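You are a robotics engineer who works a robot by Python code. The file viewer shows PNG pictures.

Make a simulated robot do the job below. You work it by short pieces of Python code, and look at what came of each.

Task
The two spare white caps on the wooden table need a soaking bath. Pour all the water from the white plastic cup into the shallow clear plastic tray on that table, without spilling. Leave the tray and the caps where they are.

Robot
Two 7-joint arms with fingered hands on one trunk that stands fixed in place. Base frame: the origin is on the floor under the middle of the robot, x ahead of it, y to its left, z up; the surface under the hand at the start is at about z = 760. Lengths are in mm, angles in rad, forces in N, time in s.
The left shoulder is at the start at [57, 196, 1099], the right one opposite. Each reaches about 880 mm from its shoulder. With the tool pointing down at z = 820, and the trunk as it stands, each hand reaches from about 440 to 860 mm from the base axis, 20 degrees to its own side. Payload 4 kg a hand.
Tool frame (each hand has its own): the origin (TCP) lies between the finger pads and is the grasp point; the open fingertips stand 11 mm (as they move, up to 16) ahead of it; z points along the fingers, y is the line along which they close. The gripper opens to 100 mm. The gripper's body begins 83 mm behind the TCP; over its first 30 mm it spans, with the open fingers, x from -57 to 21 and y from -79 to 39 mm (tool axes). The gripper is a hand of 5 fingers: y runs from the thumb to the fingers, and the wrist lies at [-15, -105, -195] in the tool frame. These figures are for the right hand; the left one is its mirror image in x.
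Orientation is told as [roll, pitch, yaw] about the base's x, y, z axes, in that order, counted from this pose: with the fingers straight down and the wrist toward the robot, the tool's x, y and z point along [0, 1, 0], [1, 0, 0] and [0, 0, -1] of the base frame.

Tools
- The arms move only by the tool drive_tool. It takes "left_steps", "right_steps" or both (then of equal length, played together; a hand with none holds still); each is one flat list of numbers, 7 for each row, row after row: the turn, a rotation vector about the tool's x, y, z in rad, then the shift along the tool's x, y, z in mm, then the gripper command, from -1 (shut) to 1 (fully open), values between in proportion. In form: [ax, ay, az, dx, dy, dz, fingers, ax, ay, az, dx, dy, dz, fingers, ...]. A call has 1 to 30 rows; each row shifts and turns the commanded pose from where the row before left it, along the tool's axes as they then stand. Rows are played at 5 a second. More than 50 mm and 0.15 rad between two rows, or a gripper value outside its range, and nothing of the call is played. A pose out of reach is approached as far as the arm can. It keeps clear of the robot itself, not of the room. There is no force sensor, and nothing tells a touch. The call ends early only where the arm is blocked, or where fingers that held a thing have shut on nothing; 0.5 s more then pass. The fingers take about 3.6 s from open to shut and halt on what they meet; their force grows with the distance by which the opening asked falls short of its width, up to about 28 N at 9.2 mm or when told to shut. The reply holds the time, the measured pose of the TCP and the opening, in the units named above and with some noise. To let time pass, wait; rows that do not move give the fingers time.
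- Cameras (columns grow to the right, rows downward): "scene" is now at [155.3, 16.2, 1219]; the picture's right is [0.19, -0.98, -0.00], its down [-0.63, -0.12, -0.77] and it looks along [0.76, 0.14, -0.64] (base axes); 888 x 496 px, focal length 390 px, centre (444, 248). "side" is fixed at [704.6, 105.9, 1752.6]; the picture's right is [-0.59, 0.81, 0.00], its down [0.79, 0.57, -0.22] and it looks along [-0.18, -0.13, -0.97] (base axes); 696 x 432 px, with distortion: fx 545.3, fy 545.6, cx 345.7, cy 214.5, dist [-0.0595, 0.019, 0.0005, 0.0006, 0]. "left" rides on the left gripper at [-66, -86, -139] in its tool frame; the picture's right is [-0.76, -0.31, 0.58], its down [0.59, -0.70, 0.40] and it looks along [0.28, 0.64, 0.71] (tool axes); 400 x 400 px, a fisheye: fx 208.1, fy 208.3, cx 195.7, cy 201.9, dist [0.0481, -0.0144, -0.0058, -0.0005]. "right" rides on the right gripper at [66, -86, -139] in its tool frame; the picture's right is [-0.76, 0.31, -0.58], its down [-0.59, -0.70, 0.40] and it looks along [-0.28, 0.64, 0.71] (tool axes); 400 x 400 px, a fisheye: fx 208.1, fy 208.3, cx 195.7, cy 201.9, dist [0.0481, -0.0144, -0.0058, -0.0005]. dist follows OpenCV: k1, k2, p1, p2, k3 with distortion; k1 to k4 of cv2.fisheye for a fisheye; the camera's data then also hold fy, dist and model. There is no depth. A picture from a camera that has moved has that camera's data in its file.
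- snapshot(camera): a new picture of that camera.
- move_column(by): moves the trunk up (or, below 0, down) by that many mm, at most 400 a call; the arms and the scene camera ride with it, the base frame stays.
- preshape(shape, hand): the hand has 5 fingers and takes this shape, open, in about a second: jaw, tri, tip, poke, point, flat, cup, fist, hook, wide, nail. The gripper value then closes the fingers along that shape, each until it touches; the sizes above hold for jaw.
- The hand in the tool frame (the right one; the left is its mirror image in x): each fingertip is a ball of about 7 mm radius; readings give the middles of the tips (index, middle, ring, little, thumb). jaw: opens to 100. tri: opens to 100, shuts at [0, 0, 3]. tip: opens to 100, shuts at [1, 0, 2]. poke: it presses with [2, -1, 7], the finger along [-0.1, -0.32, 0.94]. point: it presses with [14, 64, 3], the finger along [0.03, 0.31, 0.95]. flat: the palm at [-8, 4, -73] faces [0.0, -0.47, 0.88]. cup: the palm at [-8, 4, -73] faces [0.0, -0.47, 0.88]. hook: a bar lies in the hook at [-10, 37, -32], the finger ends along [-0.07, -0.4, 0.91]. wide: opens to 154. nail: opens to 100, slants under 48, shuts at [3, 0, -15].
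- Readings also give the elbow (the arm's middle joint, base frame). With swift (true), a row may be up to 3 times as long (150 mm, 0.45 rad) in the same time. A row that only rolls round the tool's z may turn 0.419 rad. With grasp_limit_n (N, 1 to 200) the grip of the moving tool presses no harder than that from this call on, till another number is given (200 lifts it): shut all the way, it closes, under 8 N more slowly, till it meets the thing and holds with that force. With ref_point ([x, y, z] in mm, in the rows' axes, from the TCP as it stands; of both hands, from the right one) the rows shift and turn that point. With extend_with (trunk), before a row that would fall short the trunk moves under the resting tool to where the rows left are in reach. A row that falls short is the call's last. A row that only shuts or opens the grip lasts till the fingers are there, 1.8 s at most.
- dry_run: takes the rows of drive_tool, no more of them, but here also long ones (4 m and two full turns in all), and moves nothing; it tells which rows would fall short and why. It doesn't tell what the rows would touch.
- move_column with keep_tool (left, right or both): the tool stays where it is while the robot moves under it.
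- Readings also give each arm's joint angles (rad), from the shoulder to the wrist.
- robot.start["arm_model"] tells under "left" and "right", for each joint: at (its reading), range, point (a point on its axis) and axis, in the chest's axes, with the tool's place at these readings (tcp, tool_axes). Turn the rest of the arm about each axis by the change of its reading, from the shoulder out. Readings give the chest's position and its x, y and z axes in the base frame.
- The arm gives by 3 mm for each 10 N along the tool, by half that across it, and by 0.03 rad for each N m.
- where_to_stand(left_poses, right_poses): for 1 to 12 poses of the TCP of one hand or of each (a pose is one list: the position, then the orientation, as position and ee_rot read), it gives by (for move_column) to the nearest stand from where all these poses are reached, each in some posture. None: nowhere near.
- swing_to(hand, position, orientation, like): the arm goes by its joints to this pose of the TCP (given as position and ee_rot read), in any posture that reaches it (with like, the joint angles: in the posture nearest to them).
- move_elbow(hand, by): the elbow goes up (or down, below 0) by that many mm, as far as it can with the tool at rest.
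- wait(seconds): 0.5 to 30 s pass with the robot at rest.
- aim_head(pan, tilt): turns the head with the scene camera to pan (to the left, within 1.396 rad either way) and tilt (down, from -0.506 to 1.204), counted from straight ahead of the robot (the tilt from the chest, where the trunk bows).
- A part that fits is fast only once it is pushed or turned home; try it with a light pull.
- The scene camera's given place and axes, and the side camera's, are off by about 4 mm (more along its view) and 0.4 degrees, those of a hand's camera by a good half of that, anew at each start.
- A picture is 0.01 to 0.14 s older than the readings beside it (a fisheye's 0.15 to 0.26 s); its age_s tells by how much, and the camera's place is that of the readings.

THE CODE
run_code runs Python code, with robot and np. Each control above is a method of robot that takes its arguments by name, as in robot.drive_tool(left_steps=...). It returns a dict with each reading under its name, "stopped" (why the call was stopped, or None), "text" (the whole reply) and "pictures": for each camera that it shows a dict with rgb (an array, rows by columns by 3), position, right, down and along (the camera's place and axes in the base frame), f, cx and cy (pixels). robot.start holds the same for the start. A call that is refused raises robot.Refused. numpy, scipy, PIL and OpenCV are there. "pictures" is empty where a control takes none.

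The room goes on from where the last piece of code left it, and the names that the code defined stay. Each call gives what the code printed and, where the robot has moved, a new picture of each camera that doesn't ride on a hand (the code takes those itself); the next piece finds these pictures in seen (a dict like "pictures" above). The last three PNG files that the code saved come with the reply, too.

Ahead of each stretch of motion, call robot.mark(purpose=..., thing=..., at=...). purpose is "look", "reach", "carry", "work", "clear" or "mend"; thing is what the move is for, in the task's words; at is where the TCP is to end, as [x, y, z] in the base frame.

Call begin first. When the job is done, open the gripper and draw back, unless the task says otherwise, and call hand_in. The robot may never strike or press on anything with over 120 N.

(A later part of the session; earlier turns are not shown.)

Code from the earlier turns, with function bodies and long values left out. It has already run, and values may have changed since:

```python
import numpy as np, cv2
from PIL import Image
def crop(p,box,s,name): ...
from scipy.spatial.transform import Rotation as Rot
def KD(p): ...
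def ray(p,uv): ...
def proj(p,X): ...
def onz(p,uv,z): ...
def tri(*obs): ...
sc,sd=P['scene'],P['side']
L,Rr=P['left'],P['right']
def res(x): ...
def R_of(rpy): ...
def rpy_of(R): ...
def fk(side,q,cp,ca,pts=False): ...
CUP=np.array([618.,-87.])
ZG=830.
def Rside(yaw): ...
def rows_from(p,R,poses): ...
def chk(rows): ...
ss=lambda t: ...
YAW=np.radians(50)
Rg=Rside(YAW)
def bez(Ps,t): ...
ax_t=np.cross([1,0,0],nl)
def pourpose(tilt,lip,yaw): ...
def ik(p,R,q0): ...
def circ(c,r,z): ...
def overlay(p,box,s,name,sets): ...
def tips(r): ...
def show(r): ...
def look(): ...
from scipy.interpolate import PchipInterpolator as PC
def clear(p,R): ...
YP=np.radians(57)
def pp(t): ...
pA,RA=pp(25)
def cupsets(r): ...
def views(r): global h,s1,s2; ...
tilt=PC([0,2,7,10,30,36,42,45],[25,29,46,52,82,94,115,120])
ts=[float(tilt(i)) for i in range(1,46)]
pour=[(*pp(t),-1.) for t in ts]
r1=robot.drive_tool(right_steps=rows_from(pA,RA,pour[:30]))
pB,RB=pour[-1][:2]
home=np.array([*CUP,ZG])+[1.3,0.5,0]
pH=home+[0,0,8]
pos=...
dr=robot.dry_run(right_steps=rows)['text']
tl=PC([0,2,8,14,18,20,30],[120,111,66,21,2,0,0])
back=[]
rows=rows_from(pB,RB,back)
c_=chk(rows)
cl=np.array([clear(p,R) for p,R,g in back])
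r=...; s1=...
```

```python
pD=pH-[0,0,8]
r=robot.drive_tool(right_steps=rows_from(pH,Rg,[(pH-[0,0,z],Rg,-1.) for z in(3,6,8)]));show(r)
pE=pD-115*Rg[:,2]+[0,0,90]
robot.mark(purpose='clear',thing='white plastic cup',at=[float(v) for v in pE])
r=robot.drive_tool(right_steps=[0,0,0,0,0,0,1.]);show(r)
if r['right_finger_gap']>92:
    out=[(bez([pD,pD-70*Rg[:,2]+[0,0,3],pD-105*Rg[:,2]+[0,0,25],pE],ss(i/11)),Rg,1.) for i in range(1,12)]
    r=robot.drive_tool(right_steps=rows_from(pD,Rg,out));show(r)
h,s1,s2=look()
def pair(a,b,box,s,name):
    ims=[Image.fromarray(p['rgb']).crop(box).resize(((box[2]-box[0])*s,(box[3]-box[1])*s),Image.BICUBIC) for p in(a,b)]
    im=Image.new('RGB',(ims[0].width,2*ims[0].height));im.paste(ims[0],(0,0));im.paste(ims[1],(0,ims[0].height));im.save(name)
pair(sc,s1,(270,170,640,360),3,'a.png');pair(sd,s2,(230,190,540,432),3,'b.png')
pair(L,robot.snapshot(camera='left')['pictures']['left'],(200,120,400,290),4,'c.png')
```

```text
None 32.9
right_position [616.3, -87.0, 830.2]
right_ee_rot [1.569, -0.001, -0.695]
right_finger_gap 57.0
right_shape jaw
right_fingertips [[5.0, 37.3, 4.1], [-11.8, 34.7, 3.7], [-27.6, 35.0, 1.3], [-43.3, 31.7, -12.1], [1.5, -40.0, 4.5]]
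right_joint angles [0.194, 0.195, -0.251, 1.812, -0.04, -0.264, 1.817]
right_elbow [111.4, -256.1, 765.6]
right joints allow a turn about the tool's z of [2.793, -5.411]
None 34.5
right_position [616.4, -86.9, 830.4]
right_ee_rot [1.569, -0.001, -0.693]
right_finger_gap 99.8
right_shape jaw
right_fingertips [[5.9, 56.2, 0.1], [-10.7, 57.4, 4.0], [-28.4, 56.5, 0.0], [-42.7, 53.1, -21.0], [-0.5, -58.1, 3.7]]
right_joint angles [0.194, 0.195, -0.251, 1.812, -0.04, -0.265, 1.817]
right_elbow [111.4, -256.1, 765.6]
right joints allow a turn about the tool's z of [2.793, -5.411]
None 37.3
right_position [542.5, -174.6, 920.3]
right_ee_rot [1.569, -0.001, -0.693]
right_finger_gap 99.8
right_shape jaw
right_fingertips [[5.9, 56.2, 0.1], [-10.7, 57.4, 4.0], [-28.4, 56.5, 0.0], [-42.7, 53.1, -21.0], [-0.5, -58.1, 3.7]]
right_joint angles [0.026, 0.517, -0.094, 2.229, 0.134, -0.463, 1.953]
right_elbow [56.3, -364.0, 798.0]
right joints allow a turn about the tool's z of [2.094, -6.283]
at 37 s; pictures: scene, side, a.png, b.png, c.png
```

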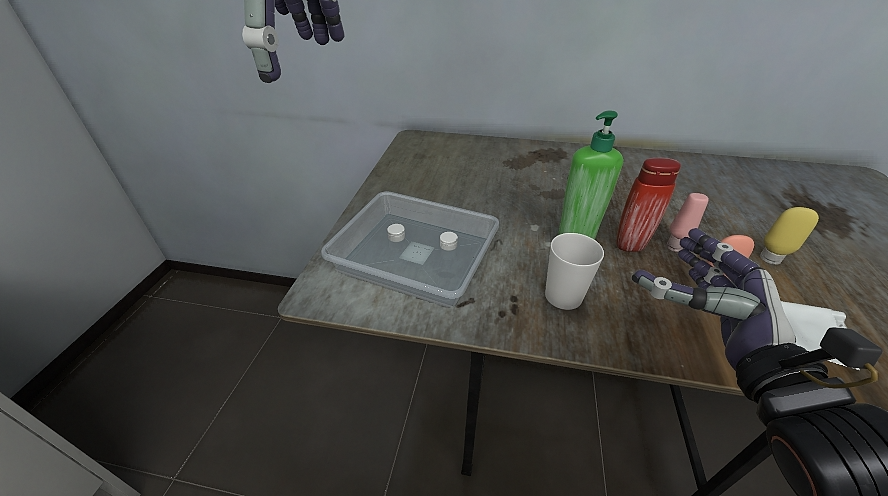

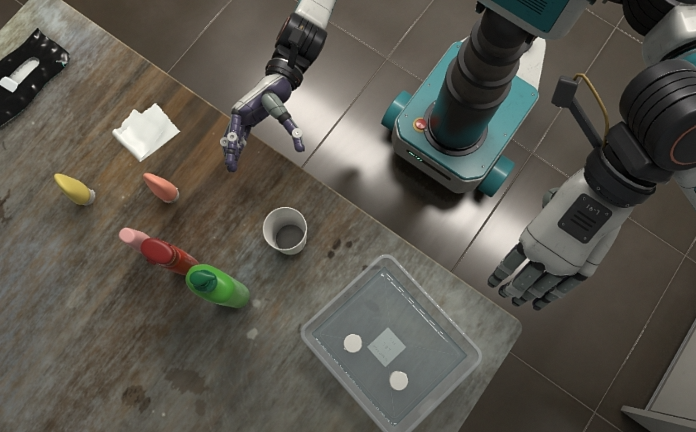

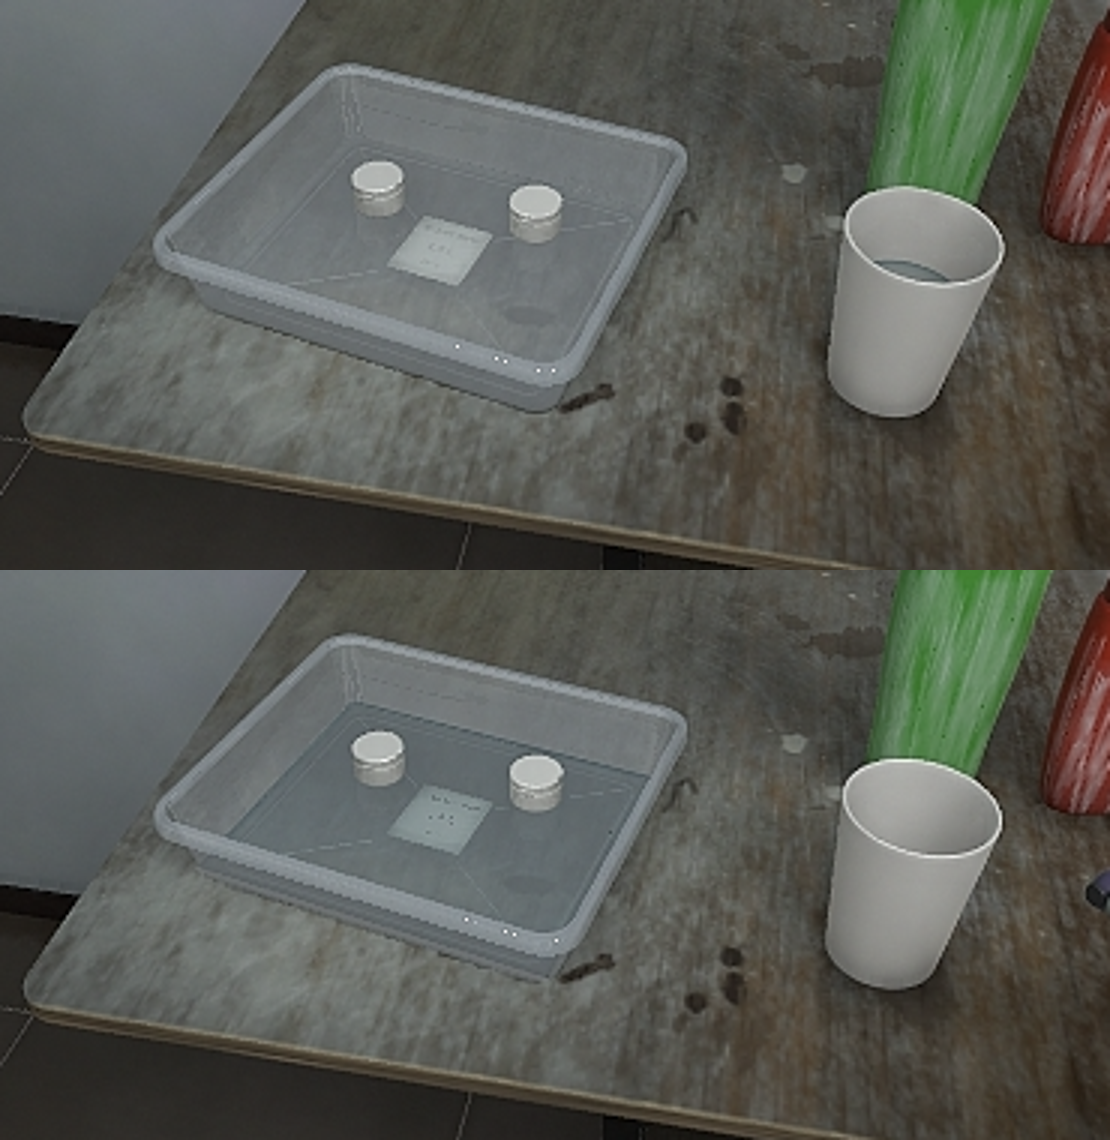

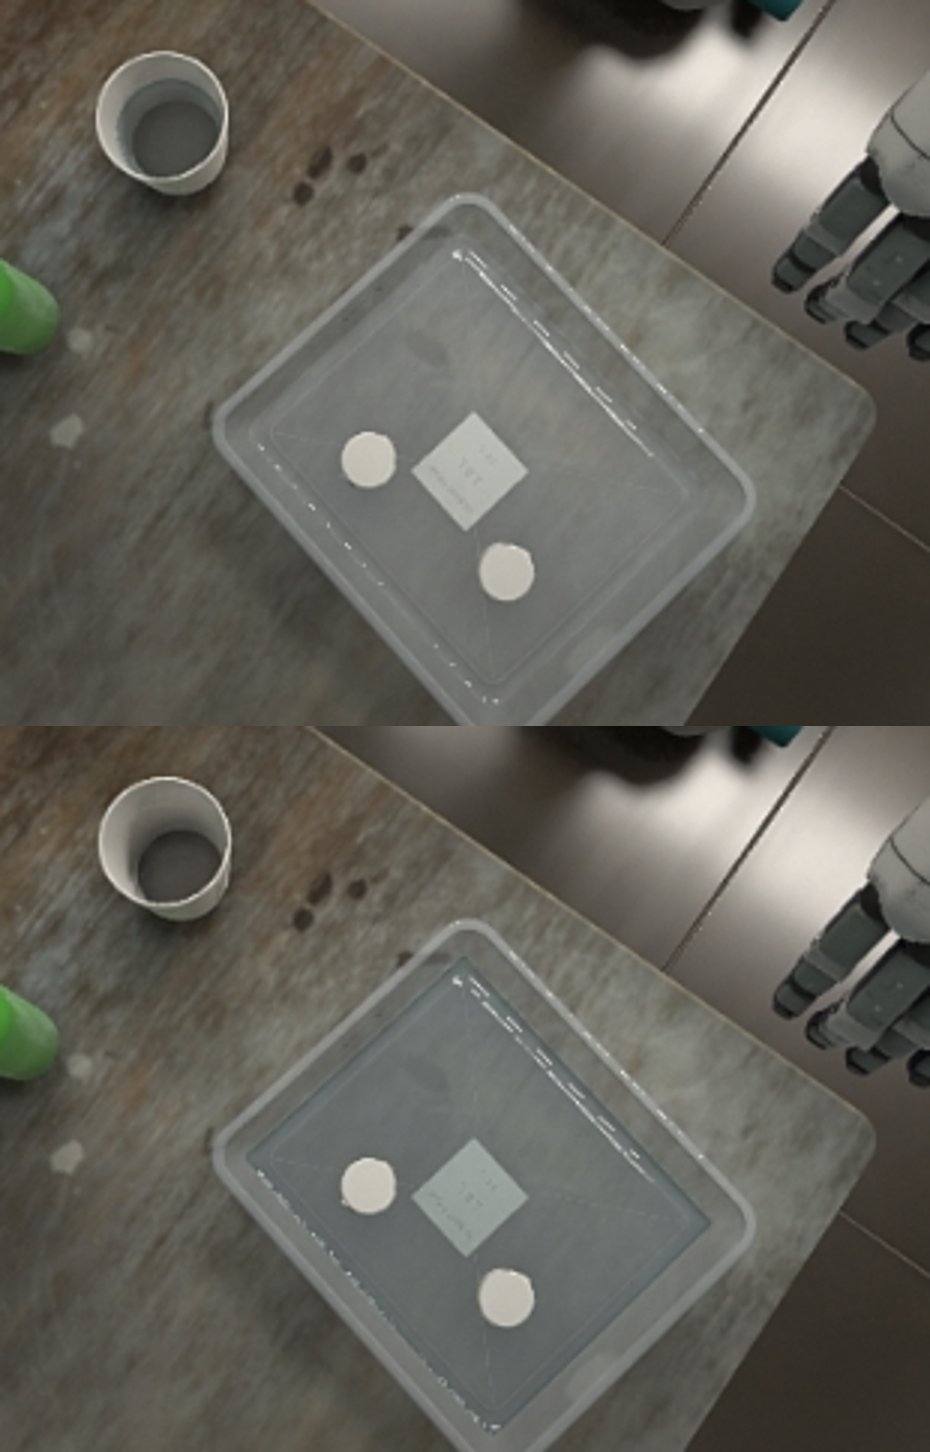

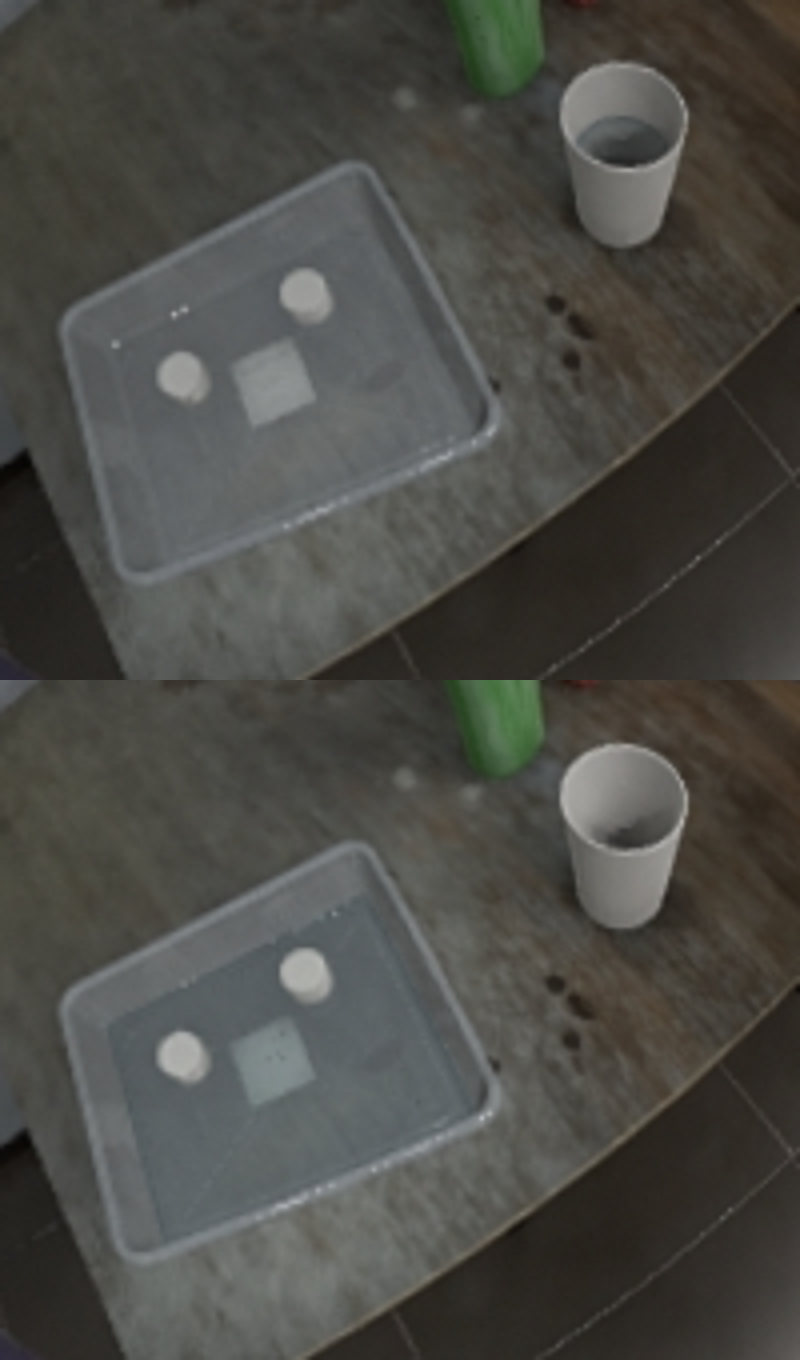

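Request:
hand_in()

```text
Handed in.
```

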